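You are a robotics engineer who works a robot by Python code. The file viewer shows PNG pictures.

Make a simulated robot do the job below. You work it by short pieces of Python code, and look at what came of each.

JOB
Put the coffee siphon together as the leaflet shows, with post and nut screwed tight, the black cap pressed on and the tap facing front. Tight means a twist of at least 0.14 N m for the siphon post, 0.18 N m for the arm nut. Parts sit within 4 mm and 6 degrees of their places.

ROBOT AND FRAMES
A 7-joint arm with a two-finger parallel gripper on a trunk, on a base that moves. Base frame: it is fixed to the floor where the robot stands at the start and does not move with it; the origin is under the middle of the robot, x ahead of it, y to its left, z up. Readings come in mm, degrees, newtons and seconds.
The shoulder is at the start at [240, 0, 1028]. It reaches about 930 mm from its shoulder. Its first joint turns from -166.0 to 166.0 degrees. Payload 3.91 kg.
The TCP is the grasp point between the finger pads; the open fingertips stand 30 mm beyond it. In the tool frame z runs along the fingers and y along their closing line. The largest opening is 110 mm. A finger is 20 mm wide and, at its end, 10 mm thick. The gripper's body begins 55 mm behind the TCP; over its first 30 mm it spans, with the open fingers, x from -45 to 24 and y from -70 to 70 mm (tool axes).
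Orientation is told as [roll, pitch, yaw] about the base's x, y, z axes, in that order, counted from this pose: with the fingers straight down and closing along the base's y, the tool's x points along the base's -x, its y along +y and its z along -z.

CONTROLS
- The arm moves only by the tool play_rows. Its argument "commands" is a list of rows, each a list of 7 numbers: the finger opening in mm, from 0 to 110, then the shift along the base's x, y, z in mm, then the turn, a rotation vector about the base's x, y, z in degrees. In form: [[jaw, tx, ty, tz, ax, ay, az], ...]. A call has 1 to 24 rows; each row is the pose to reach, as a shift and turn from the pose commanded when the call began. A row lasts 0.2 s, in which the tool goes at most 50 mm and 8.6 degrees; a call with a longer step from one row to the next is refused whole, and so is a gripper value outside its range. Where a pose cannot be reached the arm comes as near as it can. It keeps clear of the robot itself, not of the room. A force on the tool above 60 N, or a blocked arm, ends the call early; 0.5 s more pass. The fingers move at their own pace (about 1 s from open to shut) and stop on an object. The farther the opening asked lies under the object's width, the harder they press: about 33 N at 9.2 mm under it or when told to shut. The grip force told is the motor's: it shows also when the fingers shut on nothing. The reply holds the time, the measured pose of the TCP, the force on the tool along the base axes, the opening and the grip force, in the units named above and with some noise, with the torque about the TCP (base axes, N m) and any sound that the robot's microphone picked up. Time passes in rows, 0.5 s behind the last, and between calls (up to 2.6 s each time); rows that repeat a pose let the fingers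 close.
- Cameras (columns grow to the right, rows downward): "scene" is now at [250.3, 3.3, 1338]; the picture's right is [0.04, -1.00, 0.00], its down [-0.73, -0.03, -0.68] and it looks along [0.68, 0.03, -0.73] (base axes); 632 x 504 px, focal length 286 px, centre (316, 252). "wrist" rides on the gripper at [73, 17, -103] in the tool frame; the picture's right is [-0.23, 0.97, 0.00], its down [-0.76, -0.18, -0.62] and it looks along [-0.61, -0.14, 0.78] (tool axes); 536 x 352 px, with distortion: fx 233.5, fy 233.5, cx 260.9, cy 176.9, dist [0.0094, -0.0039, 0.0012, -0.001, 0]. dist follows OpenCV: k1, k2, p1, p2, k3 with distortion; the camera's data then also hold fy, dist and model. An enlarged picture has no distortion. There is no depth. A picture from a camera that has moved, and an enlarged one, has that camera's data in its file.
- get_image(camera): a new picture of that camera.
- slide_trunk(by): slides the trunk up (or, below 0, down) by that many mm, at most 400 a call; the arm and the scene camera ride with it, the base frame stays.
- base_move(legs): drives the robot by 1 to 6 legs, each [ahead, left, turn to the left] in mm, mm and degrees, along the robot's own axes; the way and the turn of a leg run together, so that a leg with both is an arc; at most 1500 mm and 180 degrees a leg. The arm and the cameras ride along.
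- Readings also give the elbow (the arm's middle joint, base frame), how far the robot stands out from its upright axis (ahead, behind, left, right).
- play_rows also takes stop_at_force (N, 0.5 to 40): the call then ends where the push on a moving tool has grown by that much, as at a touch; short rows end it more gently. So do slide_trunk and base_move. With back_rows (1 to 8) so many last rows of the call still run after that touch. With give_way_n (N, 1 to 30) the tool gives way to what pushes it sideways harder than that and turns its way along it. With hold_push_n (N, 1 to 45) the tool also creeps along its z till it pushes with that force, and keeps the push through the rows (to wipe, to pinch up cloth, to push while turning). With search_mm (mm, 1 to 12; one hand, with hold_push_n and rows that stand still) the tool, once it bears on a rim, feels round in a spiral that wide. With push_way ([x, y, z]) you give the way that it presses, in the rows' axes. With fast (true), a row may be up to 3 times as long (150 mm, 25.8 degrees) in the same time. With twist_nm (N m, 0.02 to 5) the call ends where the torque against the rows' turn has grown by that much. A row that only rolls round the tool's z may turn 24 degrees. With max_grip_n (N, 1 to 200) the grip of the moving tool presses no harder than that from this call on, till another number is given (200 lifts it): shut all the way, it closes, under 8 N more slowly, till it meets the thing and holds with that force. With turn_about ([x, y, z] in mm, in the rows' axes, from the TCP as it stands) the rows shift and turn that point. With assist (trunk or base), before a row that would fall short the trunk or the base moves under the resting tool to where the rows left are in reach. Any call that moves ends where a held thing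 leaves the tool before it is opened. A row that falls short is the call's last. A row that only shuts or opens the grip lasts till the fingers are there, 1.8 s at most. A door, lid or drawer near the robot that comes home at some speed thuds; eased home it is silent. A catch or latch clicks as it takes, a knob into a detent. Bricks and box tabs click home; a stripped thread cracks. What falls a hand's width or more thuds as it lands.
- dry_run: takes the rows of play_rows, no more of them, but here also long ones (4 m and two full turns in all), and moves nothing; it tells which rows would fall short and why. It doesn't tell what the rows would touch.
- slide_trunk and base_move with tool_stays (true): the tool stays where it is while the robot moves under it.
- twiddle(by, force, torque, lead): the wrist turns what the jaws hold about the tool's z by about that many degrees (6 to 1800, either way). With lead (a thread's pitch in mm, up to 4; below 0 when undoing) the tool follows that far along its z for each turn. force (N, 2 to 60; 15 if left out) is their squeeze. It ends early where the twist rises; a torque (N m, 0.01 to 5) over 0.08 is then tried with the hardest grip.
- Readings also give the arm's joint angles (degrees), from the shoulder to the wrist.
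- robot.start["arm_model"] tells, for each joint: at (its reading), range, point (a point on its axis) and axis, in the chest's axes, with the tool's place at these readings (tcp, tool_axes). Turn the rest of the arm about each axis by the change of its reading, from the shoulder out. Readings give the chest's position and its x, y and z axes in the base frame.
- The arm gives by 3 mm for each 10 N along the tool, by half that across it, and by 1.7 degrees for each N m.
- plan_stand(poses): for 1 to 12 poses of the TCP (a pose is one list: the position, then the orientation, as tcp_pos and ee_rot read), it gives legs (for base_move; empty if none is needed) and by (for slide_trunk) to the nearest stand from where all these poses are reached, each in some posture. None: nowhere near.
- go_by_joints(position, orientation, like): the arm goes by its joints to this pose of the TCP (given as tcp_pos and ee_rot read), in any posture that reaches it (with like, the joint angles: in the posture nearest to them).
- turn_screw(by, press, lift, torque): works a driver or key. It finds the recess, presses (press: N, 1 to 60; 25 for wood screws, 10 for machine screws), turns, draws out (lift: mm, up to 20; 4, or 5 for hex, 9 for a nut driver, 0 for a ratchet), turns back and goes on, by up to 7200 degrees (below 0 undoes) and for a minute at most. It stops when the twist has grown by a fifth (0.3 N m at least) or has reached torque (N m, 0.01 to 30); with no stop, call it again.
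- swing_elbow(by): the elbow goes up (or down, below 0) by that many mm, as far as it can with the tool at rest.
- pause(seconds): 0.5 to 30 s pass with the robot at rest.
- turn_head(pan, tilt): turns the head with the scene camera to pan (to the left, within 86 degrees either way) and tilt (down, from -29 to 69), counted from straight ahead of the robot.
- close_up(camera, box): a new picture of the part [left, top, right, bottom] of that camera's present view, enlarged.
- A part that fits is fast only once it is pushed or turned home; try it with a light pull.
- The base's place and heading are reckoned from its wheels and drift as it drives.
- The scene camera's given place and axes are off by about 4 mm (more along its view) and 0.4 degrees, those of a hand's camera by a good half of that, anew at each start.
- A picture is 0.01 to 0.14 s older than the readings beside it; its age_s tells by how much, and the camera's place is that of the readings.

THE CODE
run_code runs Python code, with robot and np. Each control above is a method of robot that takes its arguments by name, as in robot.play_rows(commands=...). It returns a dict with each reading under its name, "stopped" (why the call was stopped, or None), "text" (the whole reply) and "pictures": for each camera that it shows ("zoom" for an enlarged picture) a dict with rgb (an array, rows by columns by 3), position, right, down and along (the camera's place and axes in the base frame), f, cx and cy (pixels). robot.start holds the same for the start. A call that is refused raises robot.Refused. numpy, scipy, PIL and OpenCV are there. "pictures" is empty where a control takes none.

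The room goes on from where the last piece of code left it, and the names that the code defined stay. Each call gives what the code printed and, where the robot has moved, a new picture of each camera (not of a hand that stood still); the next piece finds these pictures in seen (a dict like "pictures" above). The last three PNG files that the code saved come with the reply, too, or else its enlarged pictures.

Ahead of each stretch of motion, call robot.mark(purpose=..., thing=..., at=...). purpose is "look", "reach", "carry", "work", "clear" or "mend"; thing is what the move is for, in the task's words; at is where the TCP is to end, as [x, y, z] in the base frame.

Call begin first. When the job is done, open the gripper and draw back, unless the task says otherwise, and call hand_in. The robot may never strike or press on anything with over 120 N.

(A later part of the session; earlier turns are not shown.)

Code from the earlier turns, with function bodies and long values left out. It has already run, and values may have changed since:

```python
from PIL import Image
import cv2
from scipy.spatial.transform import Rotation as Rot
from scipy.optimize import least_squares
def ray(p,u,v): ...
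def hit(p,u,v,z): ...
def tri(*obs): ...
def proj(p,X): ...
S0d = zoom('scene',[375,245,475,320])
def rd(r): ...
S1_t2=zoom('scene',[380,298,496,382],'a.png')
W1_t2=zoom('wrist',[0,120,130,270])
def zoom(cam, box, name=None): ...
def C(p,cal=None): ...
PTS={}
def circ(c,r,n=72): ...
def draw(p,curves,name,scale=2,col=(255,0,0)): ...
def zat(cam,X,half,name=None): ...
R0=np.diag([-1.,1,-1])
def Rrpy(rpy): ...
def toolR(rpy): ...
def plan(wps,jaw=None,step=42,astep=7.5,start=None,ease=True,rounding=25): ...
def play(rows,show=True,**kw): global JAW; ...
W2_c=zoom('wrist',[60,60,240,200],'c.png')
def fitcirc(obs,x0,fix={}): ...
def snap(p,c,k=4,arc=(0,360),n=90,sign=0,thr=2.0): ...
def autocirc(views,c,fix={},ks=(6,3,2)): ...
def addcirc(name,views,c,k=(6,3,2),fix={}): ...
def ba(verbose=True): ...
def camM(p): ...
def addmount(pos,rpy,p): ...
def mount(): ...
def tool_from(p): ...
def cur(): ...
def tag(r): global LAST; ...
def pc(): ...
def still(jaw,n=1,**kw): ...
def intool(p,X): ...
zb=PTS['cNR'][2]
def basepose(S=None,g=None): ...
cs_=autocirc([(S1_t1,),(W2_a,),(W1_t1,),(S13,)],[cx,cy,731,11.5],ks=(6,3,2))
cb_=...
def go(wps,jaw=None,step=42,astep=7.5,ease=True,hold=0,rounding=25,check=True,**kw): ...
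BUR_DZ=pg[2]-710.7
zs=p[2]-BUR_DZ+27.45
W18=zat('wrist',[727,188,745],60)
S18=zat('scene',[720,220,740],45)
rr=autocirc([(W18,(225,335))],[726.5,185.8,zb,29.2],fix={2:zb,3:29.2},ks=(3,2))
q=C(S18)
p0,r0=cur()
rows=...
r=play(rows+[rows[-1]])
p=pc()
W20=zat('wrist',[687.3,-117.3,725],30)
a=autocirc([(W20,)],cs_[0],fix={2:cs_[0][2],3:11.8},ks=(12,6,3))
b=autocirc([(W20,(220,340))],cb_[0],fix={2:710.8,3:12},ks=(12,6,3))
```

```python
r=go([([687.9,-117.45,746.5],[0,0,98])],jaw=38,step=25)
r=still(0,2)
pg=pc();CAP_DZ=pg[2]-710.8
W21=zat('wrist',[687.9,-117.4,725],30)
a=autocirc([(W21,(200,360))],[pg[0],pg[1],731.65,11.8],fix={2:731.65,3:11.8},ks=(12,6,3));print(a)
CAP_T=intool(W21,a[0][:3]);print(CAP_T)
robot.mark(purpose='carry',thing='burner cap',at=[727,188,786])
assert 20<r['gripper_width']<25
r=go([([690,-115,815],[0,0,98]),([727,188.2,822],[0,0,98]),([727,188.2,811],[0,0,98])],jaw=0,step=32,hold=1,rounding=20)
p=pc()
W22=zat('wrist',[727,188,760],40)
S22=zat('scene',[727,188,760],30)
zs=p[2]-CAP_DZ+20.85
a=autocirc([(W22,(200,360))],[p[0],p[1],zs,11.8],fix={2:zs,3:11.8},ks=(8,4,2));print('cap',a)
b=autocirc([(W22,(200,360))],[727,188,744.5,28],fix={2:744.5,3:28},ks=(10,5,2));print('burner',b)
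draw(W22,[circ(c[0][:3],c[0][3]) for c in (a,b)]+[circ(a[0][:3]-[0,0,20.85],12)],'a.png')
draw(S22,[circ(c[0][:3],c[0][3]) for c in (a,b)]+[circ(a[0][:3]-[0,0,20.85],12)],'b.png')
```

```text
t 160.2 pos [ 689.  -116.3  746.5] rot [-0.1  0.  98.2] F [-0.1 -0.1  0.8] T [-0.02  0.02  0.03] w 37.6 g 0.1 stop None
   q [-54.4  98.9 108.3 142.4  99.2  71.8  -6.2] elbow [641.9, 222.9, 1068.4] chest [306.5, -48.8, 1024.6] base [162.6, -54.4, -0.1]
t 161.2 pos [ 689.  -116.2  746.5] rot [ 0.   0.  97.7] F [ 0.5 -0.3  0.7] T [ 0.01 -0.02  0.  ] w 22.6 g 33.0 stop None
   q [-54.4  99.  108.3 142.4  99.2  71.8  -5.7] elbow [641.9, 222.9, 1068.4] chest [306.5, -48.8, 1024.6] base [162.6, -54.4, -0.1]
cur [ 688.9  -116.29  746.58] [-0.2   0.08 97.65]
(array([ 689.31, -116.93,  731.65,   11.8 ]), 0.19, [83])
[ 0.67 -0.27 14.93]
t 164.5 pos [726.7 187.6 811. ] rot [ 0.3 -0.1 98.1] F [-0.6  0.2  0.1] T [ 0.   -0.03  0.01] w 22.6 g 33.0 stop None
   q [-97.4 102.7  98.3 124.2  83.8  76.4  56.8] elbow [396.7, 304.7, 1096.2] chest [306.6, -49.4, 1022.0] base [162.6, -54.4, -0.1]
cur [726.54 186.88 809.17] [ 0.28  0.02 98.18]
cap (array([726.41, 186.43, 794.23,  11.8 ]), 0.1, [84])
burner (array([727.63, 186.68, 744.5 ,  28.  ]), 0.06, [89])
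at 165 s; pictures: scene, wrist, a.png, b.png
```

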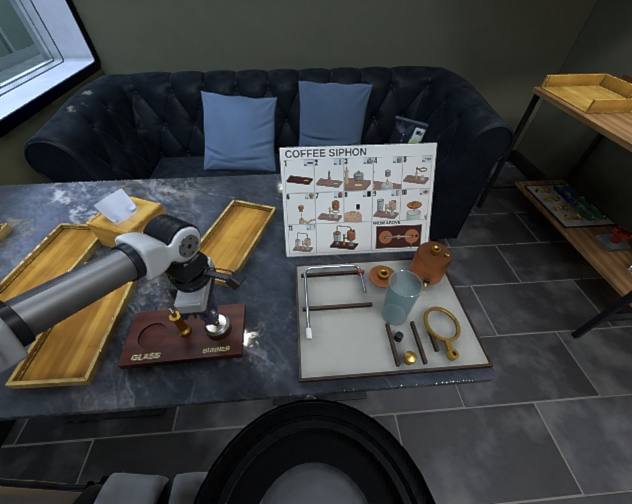

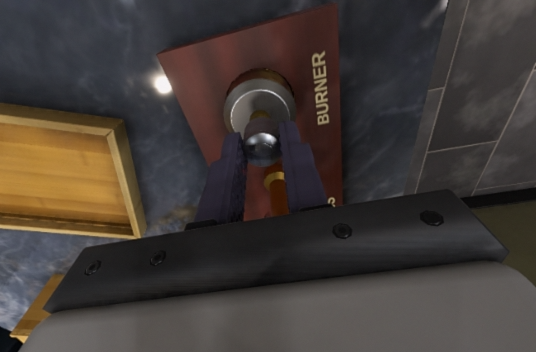

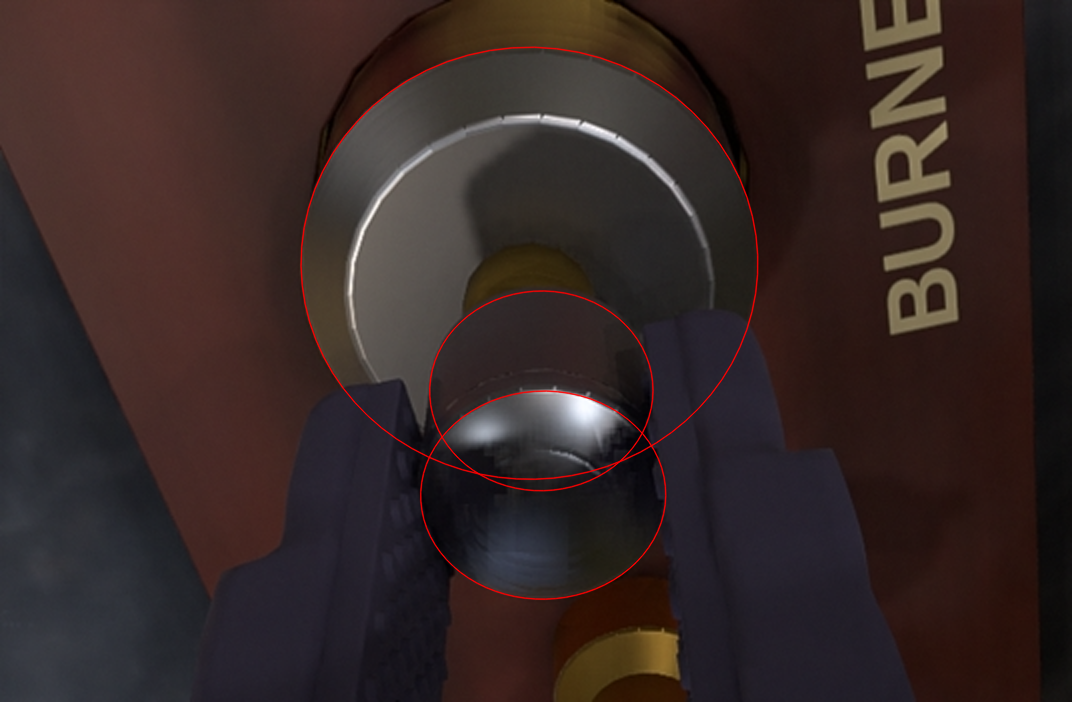

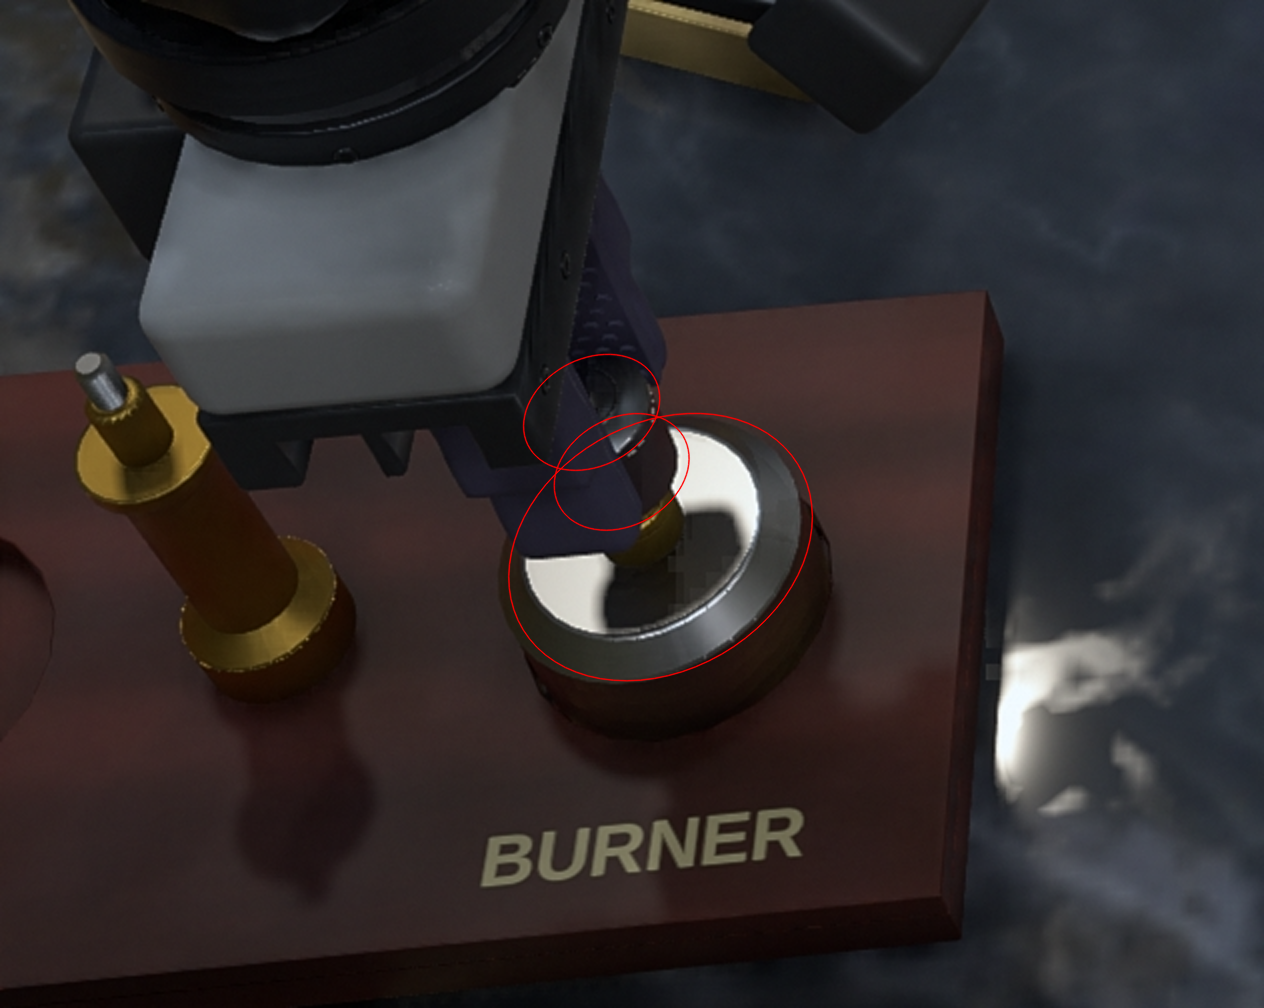

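```python
rows=[[0,1.1,0.6,-z,0,0,0] for z in (3,7,11,15,18,21,23,25,26.5,28)]
r=play(rows,stop_at_force=4)
p=pc();print('bottom z',p[2]-CAP_DZ, r['tcp_pos'][2]-CAP_DZ)
W23=zat('wrist',[727,188,755],35,'a.png')
S23=zat('scene',[727,188,750],30,'b.png')
```

```text
t 167.1 pos [726.7 188.4 785. ] rot [ 0.3  0.  98.1] F [-0.3 -0.4  0.3] T [0.02 0.   0.03] w 22.6 g 32.7 stop stopped in row 10: the force on the tool changed by as much as was asked; the commanded pose now lies on the row's line, as far along as the tool got
   q [-96.6 101.1 101.4 123.8  86.7  74.7  56.3] elbow [401.7, 308.3, 1088.1] chest [306.6, -49.4, 1022.0] base [162.6, -54.4, -0.1]
cur [726.52 188.5  786.11] [ 0.34 -0.05 98.17]
bottom z 750.3318601500445 749.2189039633482
at 167 s; pictures: scene, wrist, a.png, b.png
```

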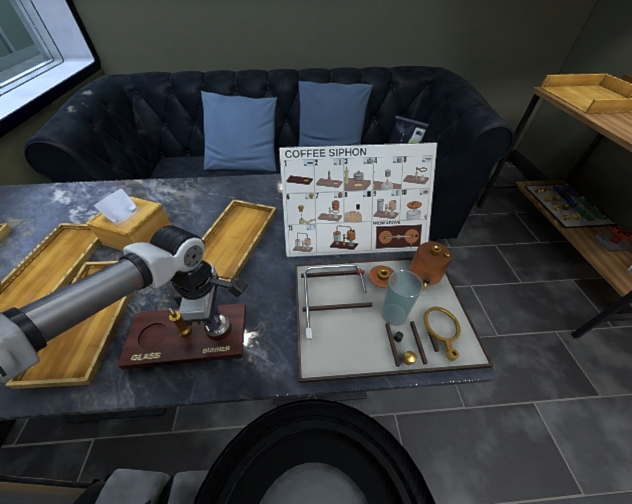

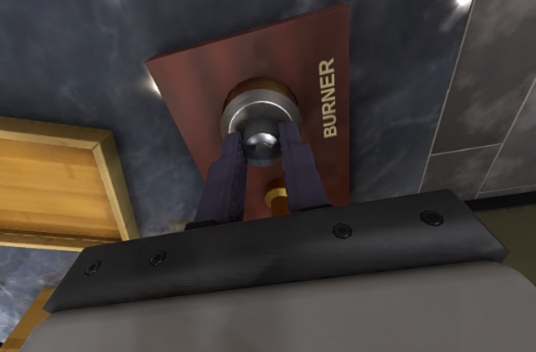

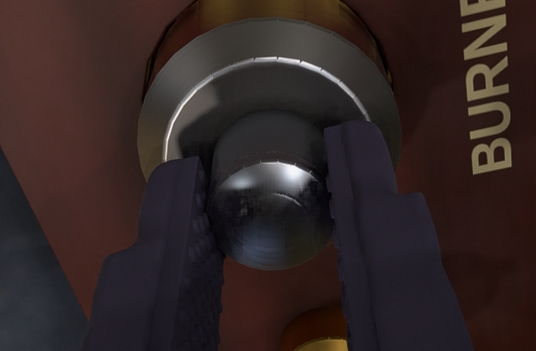

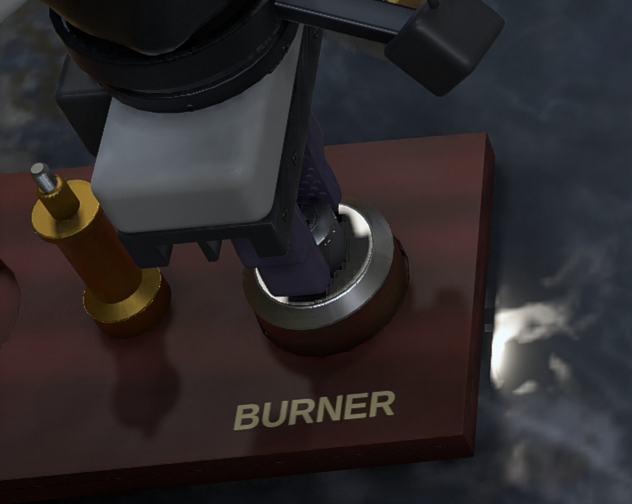

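```python
S24=zat('scene',[735,-335,725],60,'a.png')
S24h=zat('scene',[700,-335,725],30,'b.png')
Image.fromarray(cv2.resize(W2_c['rgb'][90:351,70:350],None,fx=3.5,fy=3.5,interpolation=cv2.INTER_CUBIC)).save('c.png')
```

```text
at 167 s; pictures: a.png, b.png, c.png
```

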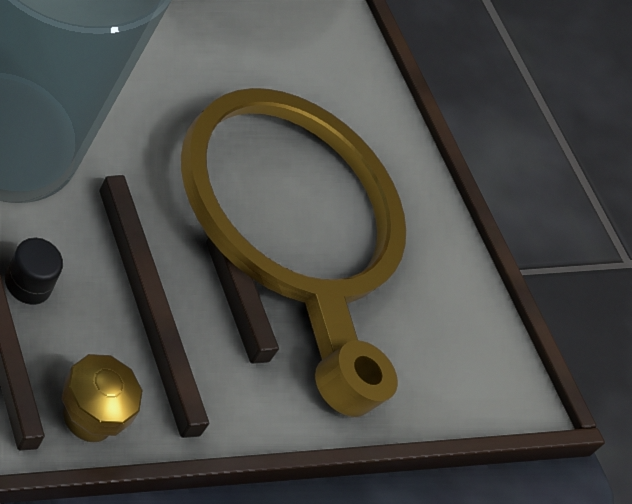

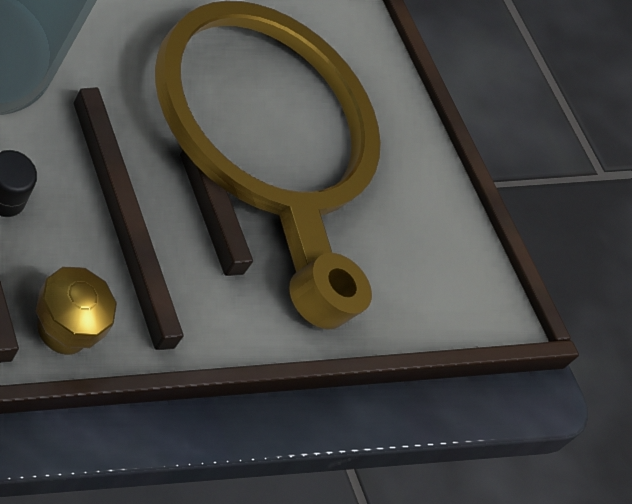

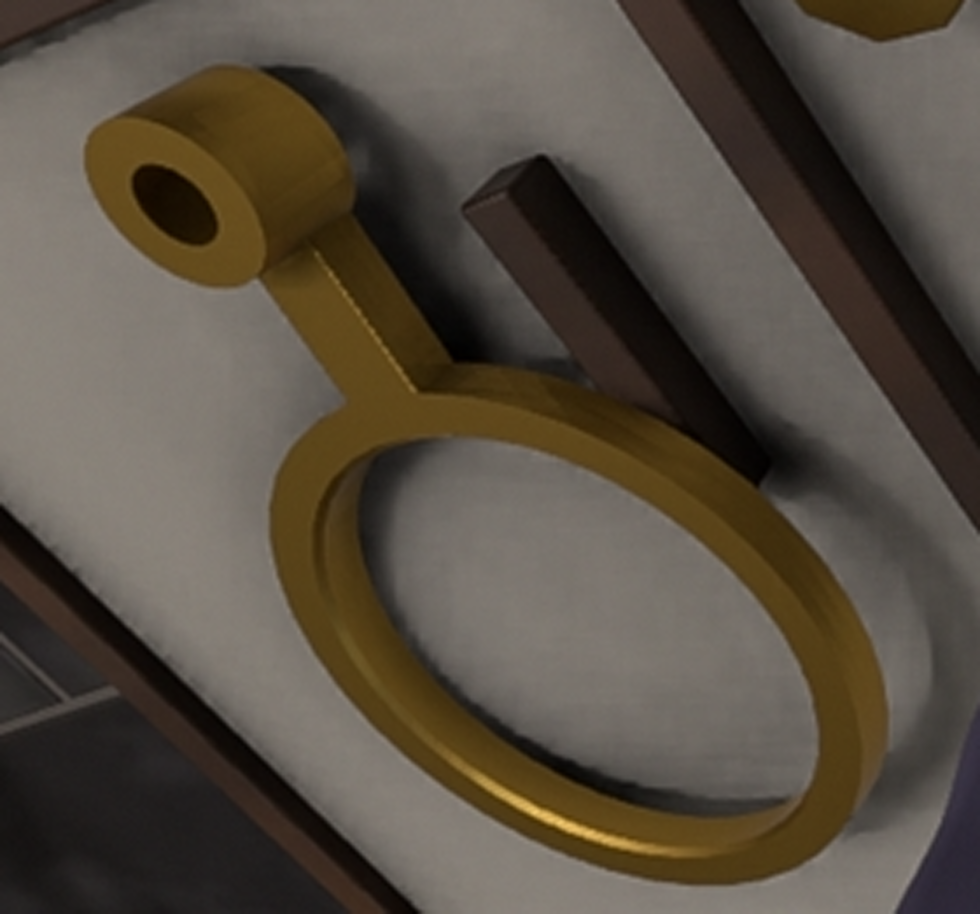

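```python
def circ3(c,a=None,dz=0,r=None):
    if a is None: a=np.linspace(0,2*np.pi,91)
    R=Rot.from_rotvec(np.radians([c[4],c[5],0])).as_matrix();r=c[3] if r is None else r
    return np.array(c[:3])+np.stack([r*np.cos(a),r*np.sin(a),0*a+dz],1)@R.T
def circres(rays,x):
    R=Rot.from_rotvec(np.radians([x[4],x[5],0])).as_matrix();o=(rays[0]-x[:3])@R;d=rays[1]@R
    X=o-d*(o[:,2]/d[:,2])[:,None];L=np.linalg.norm(X[:,:2],axis=1);n=X[:,:2]/L[:,None]
    m=np.cross(np.stack([-n[:,1],n[:,0],0*L],1),d);m/=np.linalg.norm(m,axis=1)[:,None]
    return (L-x[3])*np.abs((m[:,:2]*n).sum(1))
def mkrays(obs):
    rr=[ray(C(p),u,v) for p,pts in obs for u,v in pts];return np.array([r[0] for r in rr]),np.array([r[1] for r in rr])
def fit3(obs,x0,fix={}):
    rays=mkrays(obs)
    f=lambda x: np.concatenate([circres(rays,x),[20*(x[k]-v) for k,v in fix.items()]])
    s=least_squares(f,np.array(x0,float),loss='soft_l1',f_scale=0.2);return s.x,float(np.median(np.abs(f(s.x))))
def snap3(p,c,k=4,arc=(0,360),n=90,thr=1.5):
    from scipy.ndimage import map_coordinates,gaussian_filter
    q=C(p);im=gaussian_filter(p['rgb'].astype(float),(1,1,0));a=np.radians(np.linspace(*arc,n))
    uv=proj(q,circ3(c,a));uv2=proj(q,circ3(c,a+.01));out=[];H,W=im.shape[:2];ts=np.arange(-k,k+.01,.25)
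    for u,u2 in zip(uv,uv2):
        t=u2-u;t/=np.linalg.norm(t);pts=u+ts[:,None]*np.array([-t[1],t[0]])
        if pts.min()<1 or pts[:,0].max()>W-2 or pts[:,1].max()>H-2: continue
        pr=np.stack([map_coordinates(im[...,ch],[pts[:,1],pts[:,0]],order=1) for ch in range(3)],1)
        g=np.linalg.norm(np.gradient(pr,.25,axis=0),axis=1);i=g.argmax()
        if 0<i<len(ts)-1 and g[i]>thr: out.append(tuple(pts[i]))
    return out
def auto3(views,c,fix={},ks=(4,2)):
    for k in ks:
        obs=[(v[0],snap3(v[0],c,k,*(v[1:2] or [(0,360)]))) for v in views];c,e=fit3(obs,c,fix)
    return c,round(e,2),[len(o[1]) for o in obs]
cw=lambda L:[((u+.5)/3.5-.5+70,(v+.5)/3.5-.5+90) for u,v in L]
ring,e=fit3([(S24,[(255,88),(310,103),(360,143),(393,190),(406,228),(398,262),(250,270),(215,235),(193,190),(190,140)]),
 (W2_c,cw([(270,510),(300,620),(420,770),(560,855),(700,885),(820,850),(865,760),(780,565),(620,440),(450,393)]))],[760,-333,725,42,0,0])
print(ring,e)
ring,e,n=auto3([(S24,),(W2_c,),(S0d,),(S1_t2,),(W1_t2,)],ring,ks=(3,2));print(ring,e,n)
hub,e,n=auto3([(S24h,),(W2_c,),(S0d,),(S1_t2,)],[*PTS['hub'],5.5,ring[4],ring[5]],ks=(4,2));print('hole',hub,e,n)
hubo,e,n=auto3([(S24h,),(W2_c,),(S0d,),(S1_t2,)],[*hub[:3],12,ring[4],ring[5]],ks=(4,2));print('hub',hubo,e,n)
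cv=[circ3(ring),circ3(ring,dz=-8),circ3(hub),circ3(hubo),circ3(hubo,dz=-18)]
draw(S24,cv,'a.png');draw(W2_c,cv,'b.png')
```

```text
[ 758.36 -331.04  730.59   43.78   10.81   -3.17] 0.25393080354835923
[ 760.73 -333.85  727.84   44.02   11.1    -1.98] 0.13 [84, 85, 84, 83, 33]
hole [ 685.48 -337.87  732.58    5.17   11.37   -2.1 ] 0.1 [90, 90, 90, 90]
hub [ 685.43 -337.77  732.65   11.     11.24   -2.11] 0.1 [88, 89, 76, 87]
at 167 s; pictures: a.png, b.png
```

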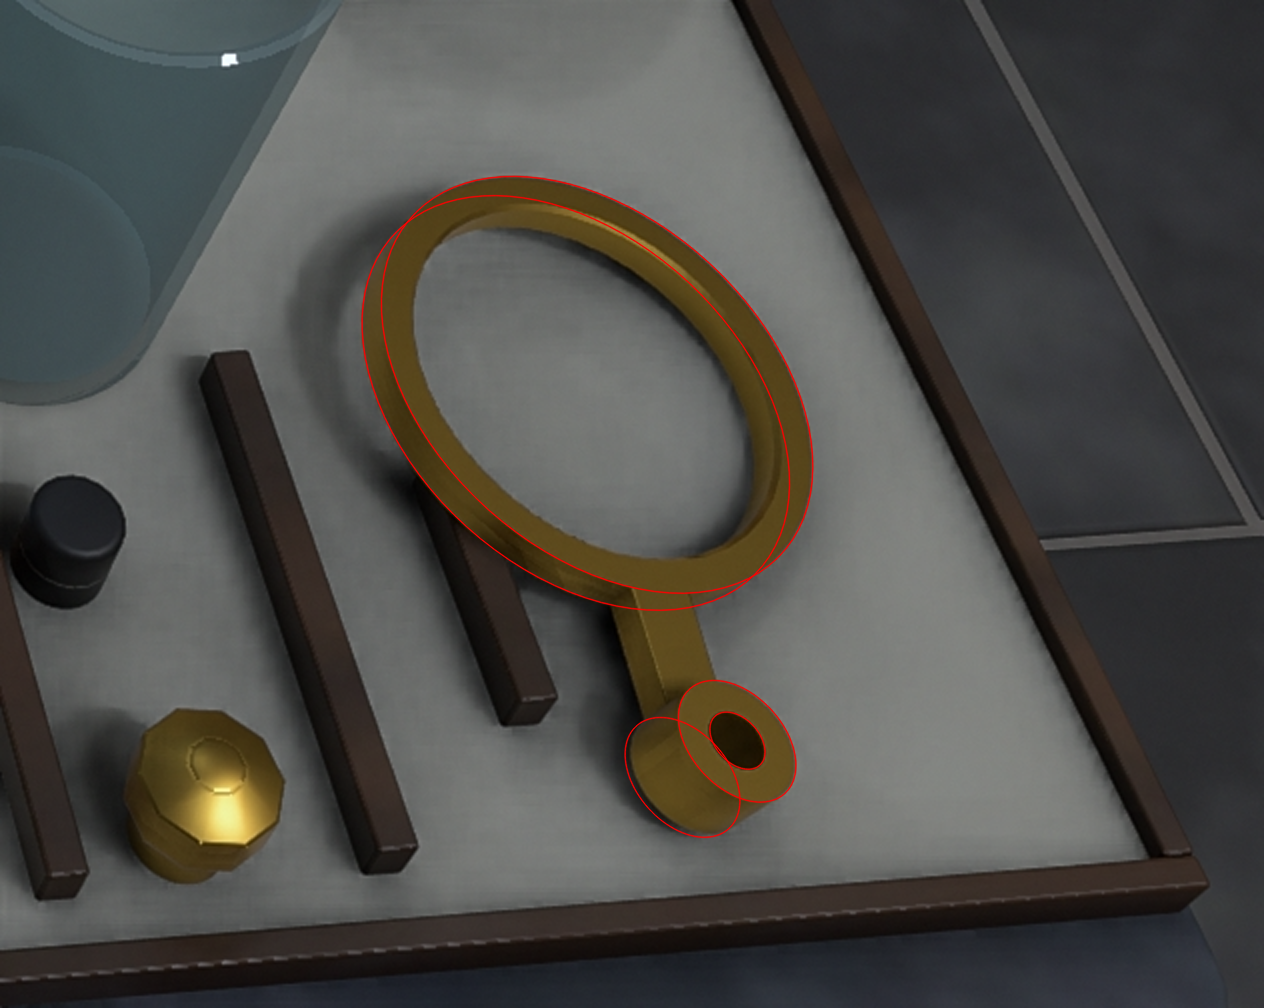

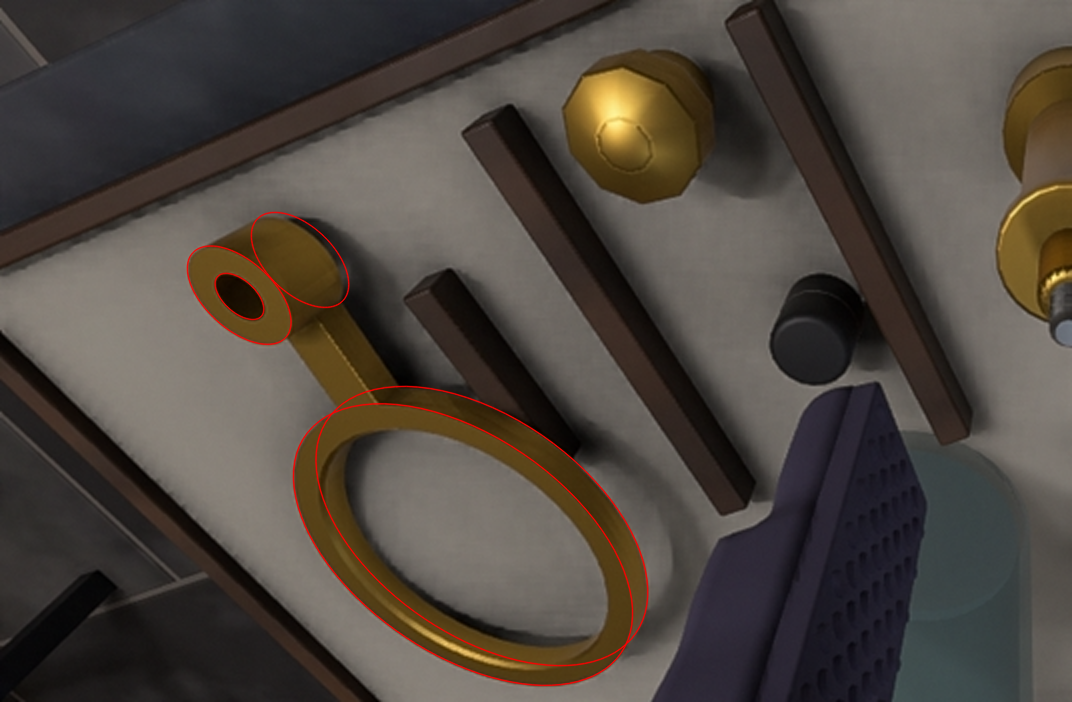

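```python
def rpy_of(Rt): return Rot.from_matrix(Rt@R0.T).as_euler('xyz',degrees=True)
def armframe(hubc,ringc,tilt):
    n=Rot.from_rotvec(np.radians([tilt[0],tilt[1],0])).apply([0,0,1])
    u=np.array(ringc[:3])-hubc[:3];print('ring below hub top',-u@n);u-=n*(u@n);print('len',np.linalg.norm(u));u/=np.linalg.norm(u)
    return n,u,np.array([u,np.cross(-n,u),-n]).T
n,u,Rt=armframe(hubo,ring,(11.2,-2.05));rp=rpy_of(Rt);print(n,u,rp)
G=hubo[:3]+15*n
p0,r0=cur()
robot.mark(purpose='clear',thing='burner cap',at=[p0[0],p0[1],835])
r=still(36,1)
robot.mark(purpose='reach',thing='ring arm',at=G.tolist())
r=go([([p0[0],p0[1],840],[0,0,98]),(G+80*n,rp),(G+30*n,rp)],jaw=33,step=42,rounding=20,hold=1)
p=pc()
W25=zat('wrist',[725,-335,728],75);W25h=zat('wrist',hubo[:3],22)
ring2=auto3([(W25,)],ring,fix={3:44},ks=(8,4,2));print('ring',ring2)
h2=auto3([(W25h,)],hubo,fix={3:11,4:11.2,5:-2.05},ks=(16,8,3));print('hub',h2)
h3=auto3([(W25h,)],hubo,fix={2:hubo[2],3:11,4:11.2,5:-2.05},ks=(16,8,3));print('hub',h3)
draw(W25,[circ3(ring2[0]),circ3(h2[0])],'a.png');draw(W25h,[circ3(h2[0]),circ3(h2[0],dz=-17),circ3(h2[0],r=5.2)],'b.png')
S25=zat('scene',[720,220,760],50,'c.png')
```

```text
ring below hub top 8.14760542951889
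len 75.11668002728064
[-0.04 -0.19  0.98] [1.   0.03 0.04] [ -11.13    2.43 -178.22]
t 167.7 pos [726.7 188.7 785. ] rot [ 0.3  0.  98.1] F [-0.1  0.4 -0.1] T [-0.01  0.   -0.02] w 36.0 g 0.0 stop None
   q [-96.7 101.1 101.4 123.8  86.7  74.7  56.3] elbow [401.7, 308.3, 1088.1] chest [306.6, -49.4, 1022.0] base [162.6, -54.4, -0.1]
t 171.7 pos [ 685.5 -348.4  778.6] rot [ -11.4    2.1 -178.2] F [-0.5  0.5 -0.1] T [0.   0.   0.02] w 32.9 g 0.1 stop None
   q [  -3.8  104.7  106.6  116.6   81.4   80.2 -110.9] elbow [757.4, -60.8, 1102.0] chest [306.7, -49.4, 1022.2] base [162.6, -54.4, -0.1]
cur [ 686.35 -348.82  778.78] [ -11.41    2.16 -178.16]
ring (array([ 802.14, -380.67,  875.25,   44.  ,  -59.24,   -0.02]), 0.0, [13])
hub (array([ 687.37, -338.55,  731.55,   11.  ,   11.2 ,   -2.05]), 0.03, [90])
hub (array([ 687.9 , -338.89,  732.65,   10.97,   11.2 ,   -2.05]), 0.03, [90])
at 172 s; pictures: scene, wrist, a.png, b.png, c.png
```

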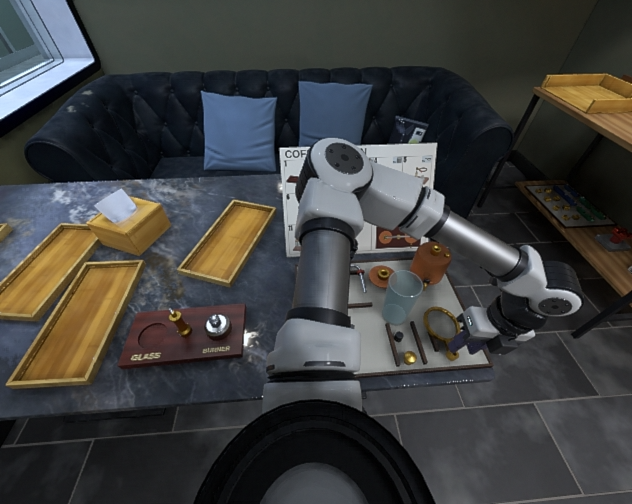

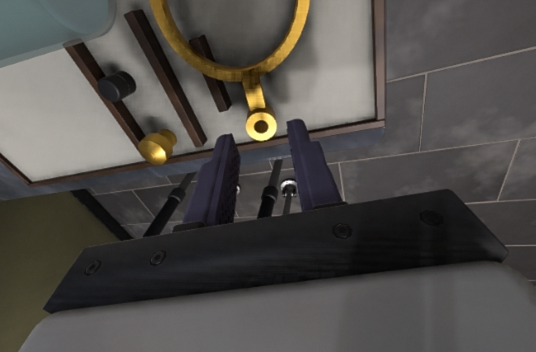

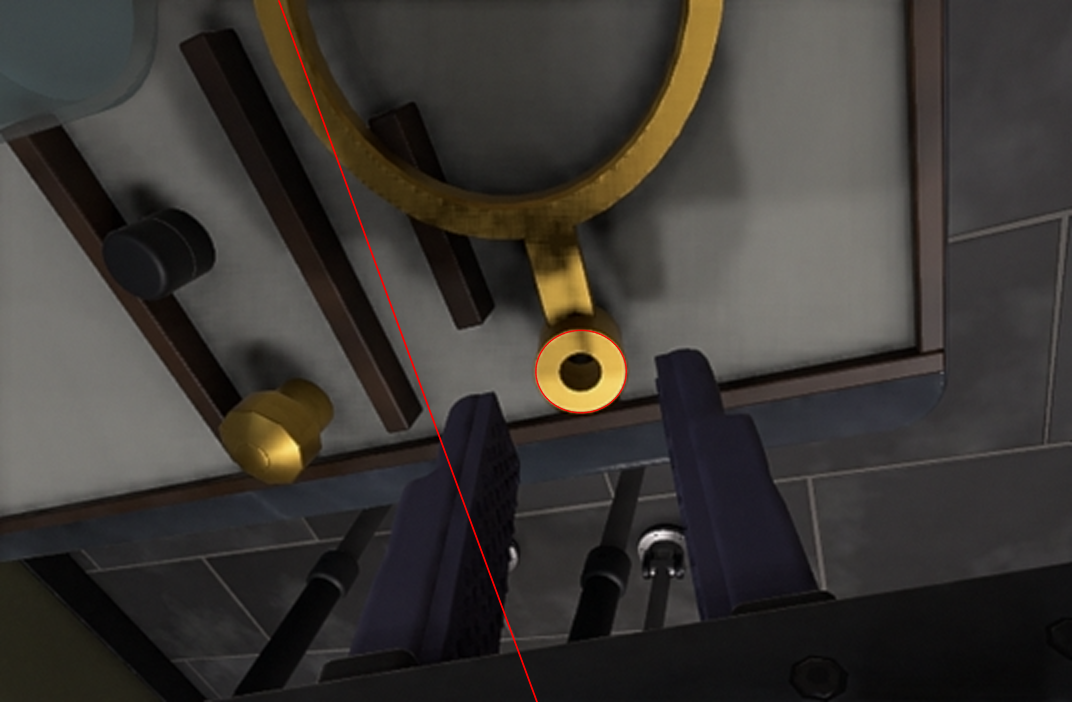

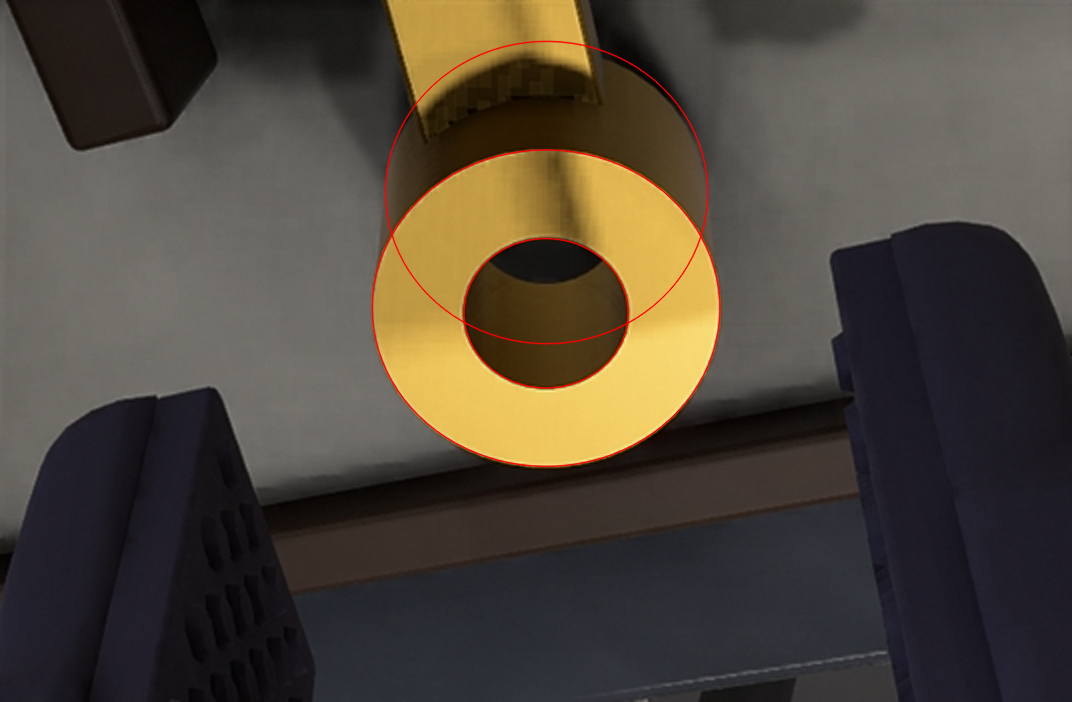

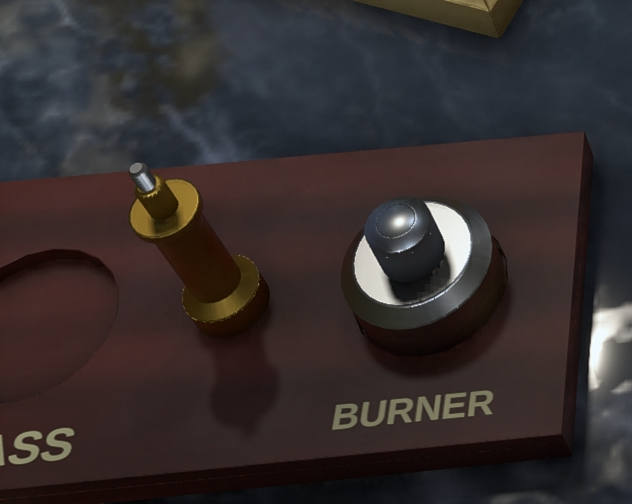

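```python
hc=(h2[0]+h3[0])/2
o,d=ray(C(W25h),546/2,283/2)
best=min(np.arange(12,20,.1),key=lambda h:abs(circres((o[None],d[None]),np.r_[hc[:3]-h*n,5.2,11.2,-2.05])[0]));print('hub height',best)
c0=ring.copy();c0[:3]+=hc[:3]-hubo[:3]
ring2=auto3([(W25,(90,270))],c0,fix={3:44,4:11.2,5:-2.05},ks=(6,3,2));print('ring',ring2)
n,u,Rt=armframe(hc,ring2[0],(11.2,-2.05));rp=rpy_of(Rt);print(u,rp)
G=hc[:3]+15.3*n
r=go([(G+14*n,rp),(G,rp)],jaw=32,step=12,rounding=5,stop_at_force=6)
p=pc();print('G',G)
r=still(0,2)
pg=pc()
W26h=zat('wrist',hc[:3],22);W26=zat('wrist',[725,-335,728],75)
h4=auto3([(W26h,)],hc,fix={3:11,4:11.2,5:-2.05},ks=(16,8,3));print('hub',h4,intool(W26h,h4[0][:3]))
draw(W26h,[circ3(h4[0]),circ3(h4[0],dz=-16),circ3(h4[0],r=5.2)],'a.png')
Image.fromarray(W26['rgb']).save('b.png')
```

```text
hub height 14.59999999999999
ring (array([ 762.37, -334.24,  725.92,   44.  ,   11.2 ,   -2.05]), 0.09, [80])
ring below hub top 9.581720803879746
len 74.5127101069257
[1.   0.04 0.04] [ -11.12    2.47 -177.98]
t 173.5 pos [ 686.4 -340.5  745. ] rot [ -10.8    2.6 -178.2] F [ 0.4 -0.4 -0.1] T [-0.01  0.02  0.01] w 32.9 g 0.1 stop None
   q [  -3.9  102.5  110.3  117.5   85.9   77.4 -112.3] elbow [760.3, -56.6, 1088.8] chest [306.6, -49.4, 1022.2] base [162.6, -54.4, -0.1]
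cur [ 685.28 -340.28  744.57] [ -10.83    2.62 -178.24]
G [ 687.09 -341.69  747.1 ]
t 174.5 pos [ 686.4 -340.5  744.8] rot [ -10.9    2.6 -178.2] F [-0.9 -1.1 -0.8] T [0.02 0.03 0.  ] w 21.3 g 33.2 stop None
   q [  -3.9  102.5  110.3  117.4   85.9   77.4 -112.3] elbow [760.3, -56.6, 1088.8] chest [306.6, -49.4, 1022.2] base [162.6, -54.4, -0.1]
cur [ 685.28 -340.29  744.44] [ -10.88    2.59 -178.25]
hub (array([ 685.46, -337.81,  730.83,   11.  ,   11.2 ,   -2.05]), 0.06, [81]) [-0.35  0.15 13.83]
at 175 s; pictures: scene, wrist, a.png, b.png
```

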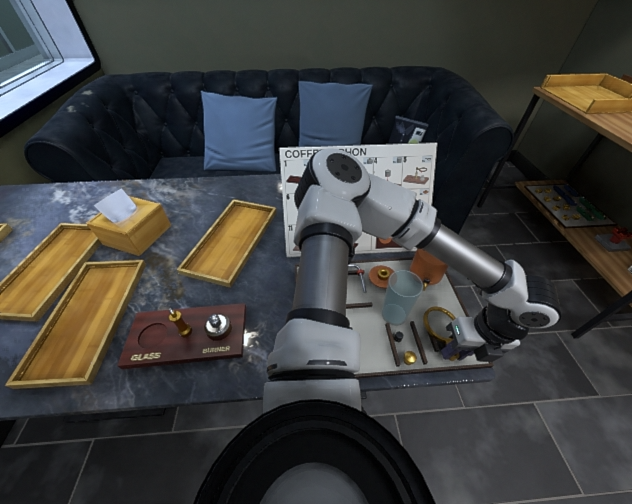

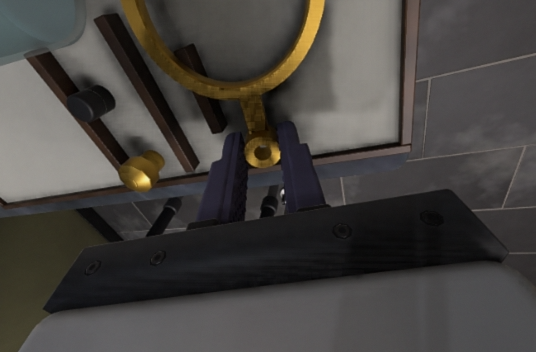

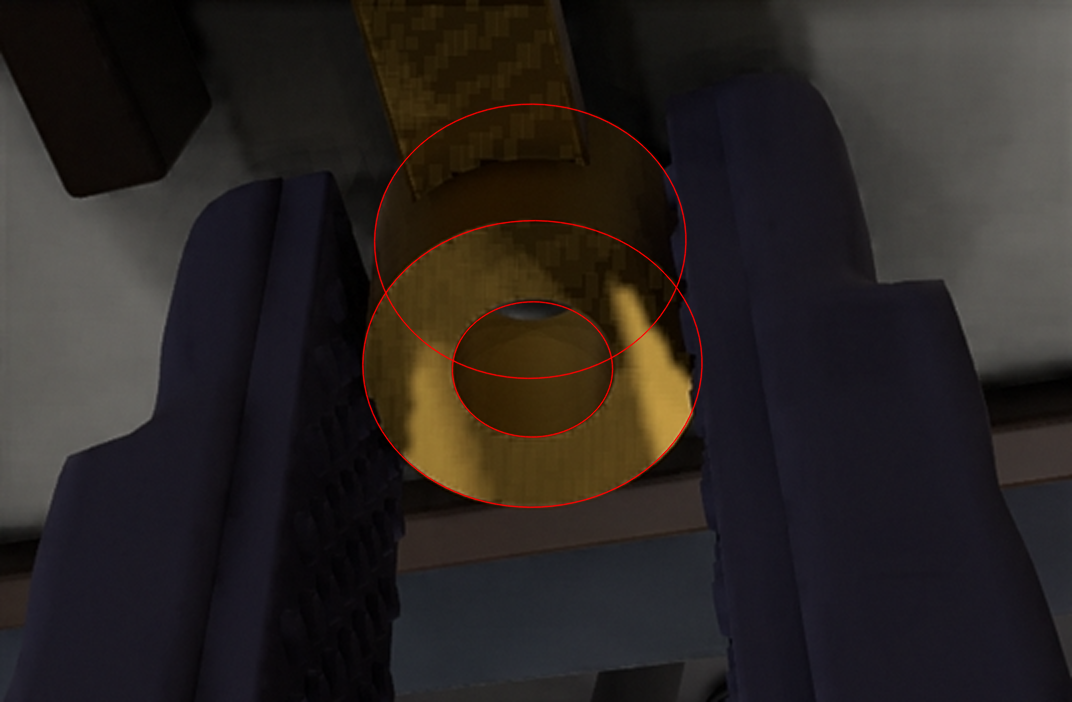

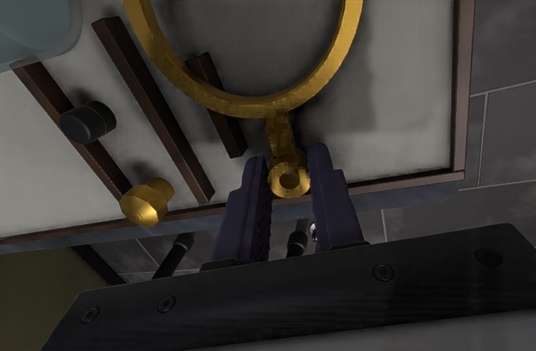

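```python
def toolpic(p):
    """picture expressed in the tool frame flipped like an upright tool (x,y,z as base at yaw 180): origin at TCP"""
    t,R=tool_from(p);M=np.diag([1.,-1,-1])@(R.as_matrix()@R0).T
    q=dict(p);q['position']=M@(np.array(p['position'])-t)
    for k in('right','down','along'): q[k]=M@np.array(p[k])
    return q
RB=[90,0,360,177]
A0=toolpic(zoom('wrist',RB))
def ringtool(A,c0=None):
    c0=[74.7,0,-22,44,0,0] if c0 is None else c0
    return auto3([(A,(95,265))],c0,fix={3:44,4:0,5:0},ks=(8,4,2))
rt0=ringtool(A0);print(rt0)
robot.mark(purpose='carry',thing='ring arm',at=[716,262,825])
r=play([[0,0,-0.1*z,z,0,0,0] for z in (1.5,4,8,14,22,28,30,30)])
A1=toolpic(zoom('wrist',RB));rt1=ringtool(A1,rt0[0]);print(rt1)
draw(A0,[circ3(rt0[0])],'a.png');draw(A1,[circ3(rt0[0])],'b.png')
```

```text
(array([ 74.79,   0.  , -22.33,  44.  ,  -0.  ,   0.  ]), 0.06, [81])
t 176.2 pos [ 684.6 -342.1  775.8] rot [ -10.8    2.5 -178.3] F [ 0.9 -0.3 -1. ] T [-0.02  0.08 -0.01] w 21.3 g 32.9 stop None
   q [  -4.6  104.9  106.9  117.9   82.4   79.3 -111.5] elbow [755.6, -54.1, 1106.1] chest [306.7, -49.4, 1022.2] base [162.6, -54.4, -0.1]
(array([ 74.94,  -0.04, -22.07,  44.  ,   0.  ,  -0.  ]), 0.05, [77])
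at 176 s; pictures: scene, wrist, a.png, b.png
```

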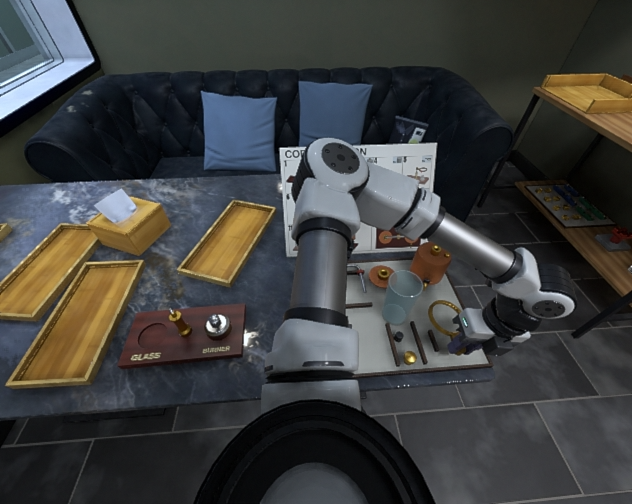

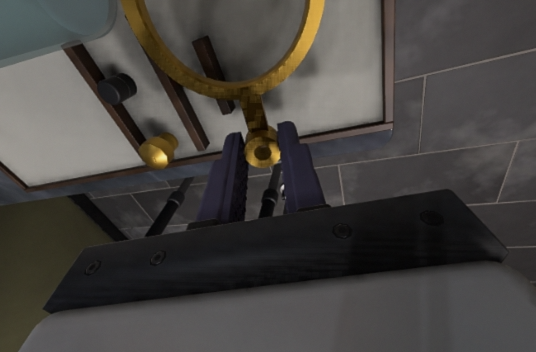

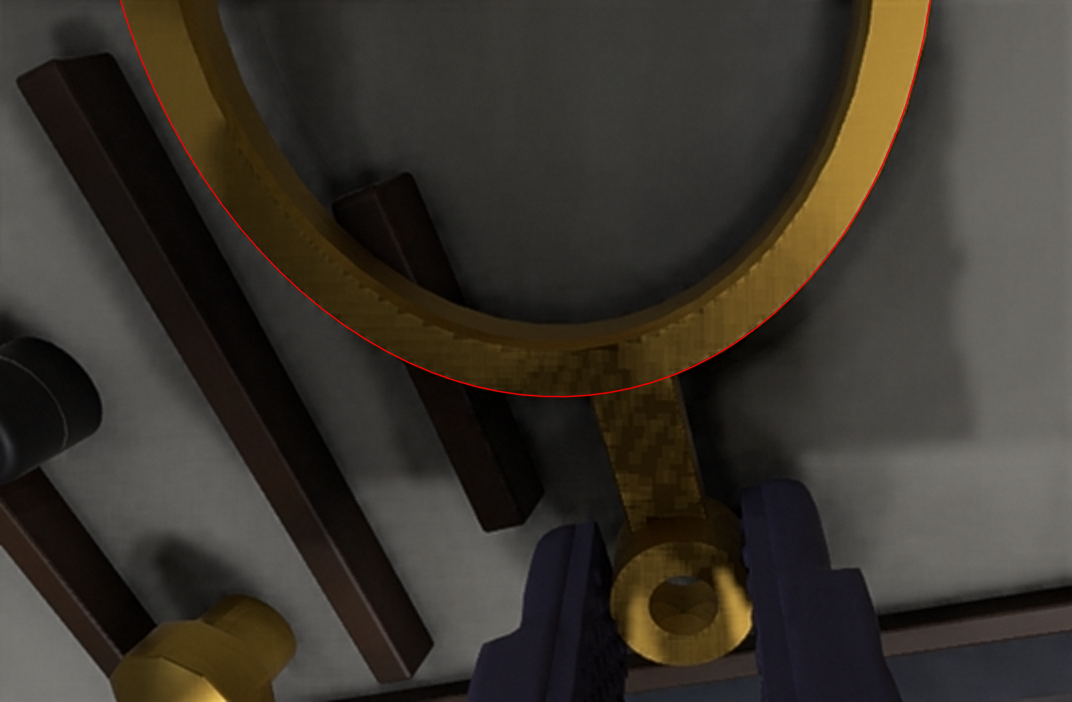

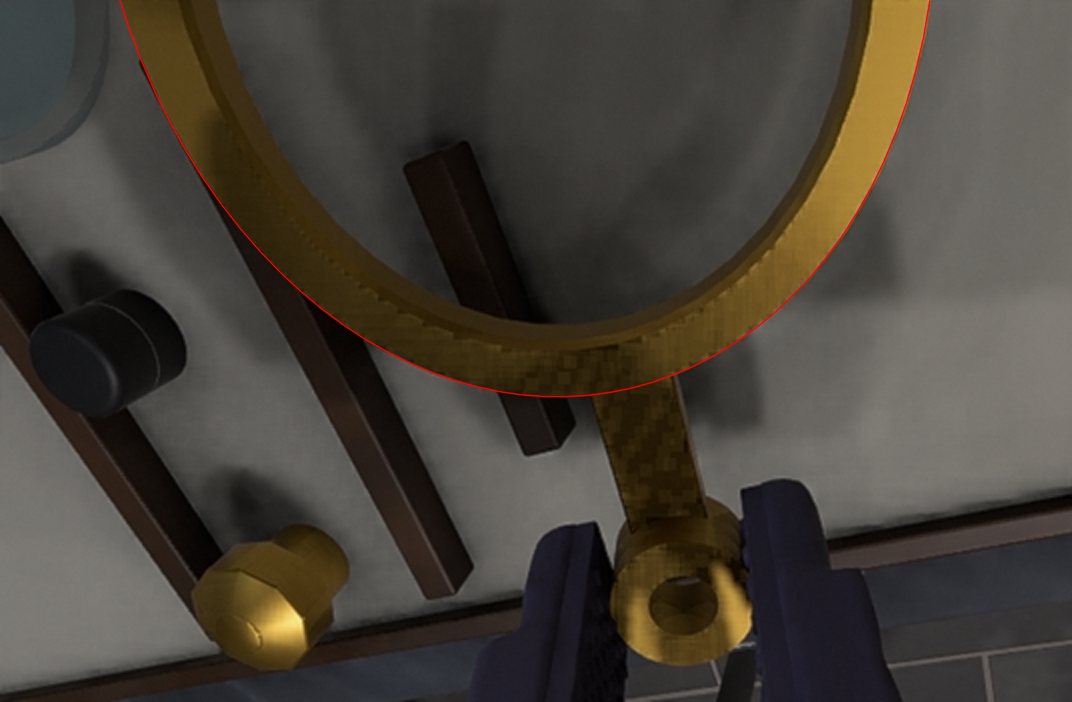

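```python
p0,r0=cur()
r=go([([p0[0],p0[1],900],[0,0,178]),([716.3,262.3,890],[0,0,98.3]),([716.3,262.3,858],[0,0,98.3])],jaw=0,step=38,rounding=20,hold=1)
p=pc()
W27=zoom('wrist',[170,20,350,190]);W27h=zat('wrist',[716,262,828],22)
S27=zat('scene',[718,240,810],45)
A2=toolpic(zoom('wrist',RB));print(ringtool(A2,rt0[0]))
Image.fromarray(cv2.resize(W27['rgb'],None,fx=2,fy=2,interpolation=cv2.INTER_CUBIC)).save('a.png')
Image.fromarray(cv2.resize(W27h['rgb'],None,fx=2,fy=2,interpolation=cv2.INTER_CUBIC)).save('b.png')
draw(S27,[circ([716.3,262.5,794.7],12),np.array([716.3,262.5,820]),circ(p-[0,0,29.8],11)],'c.png')
```

```text
t 181.0 pos [717.3 263.4 856.6] rot [-0.5 -0.2 98.5] F [ 0.4  0.4 -1. ] T [ 0.09  0.02 -0.01] w 21.3 g 33.1 stop None
   q [-103.2   89.2   83.8  116.3   88.4   95.6   68.4] elbow [357.6, 308.0, 1022.9] chest [305.1, -48.0, 1025.1] base [162.6, -54.4, -0.1]
cur [716.86 263.35 857.5 ] [-0.46 -0.2  98.4 ]
(array([ 74.89,  -0.06, -22.26,  44.  ,  -0.  ,   0.  ]), 0.05, [78])
at 181 s; pictures: scene, wrist, a.png, b.png, c.png
```

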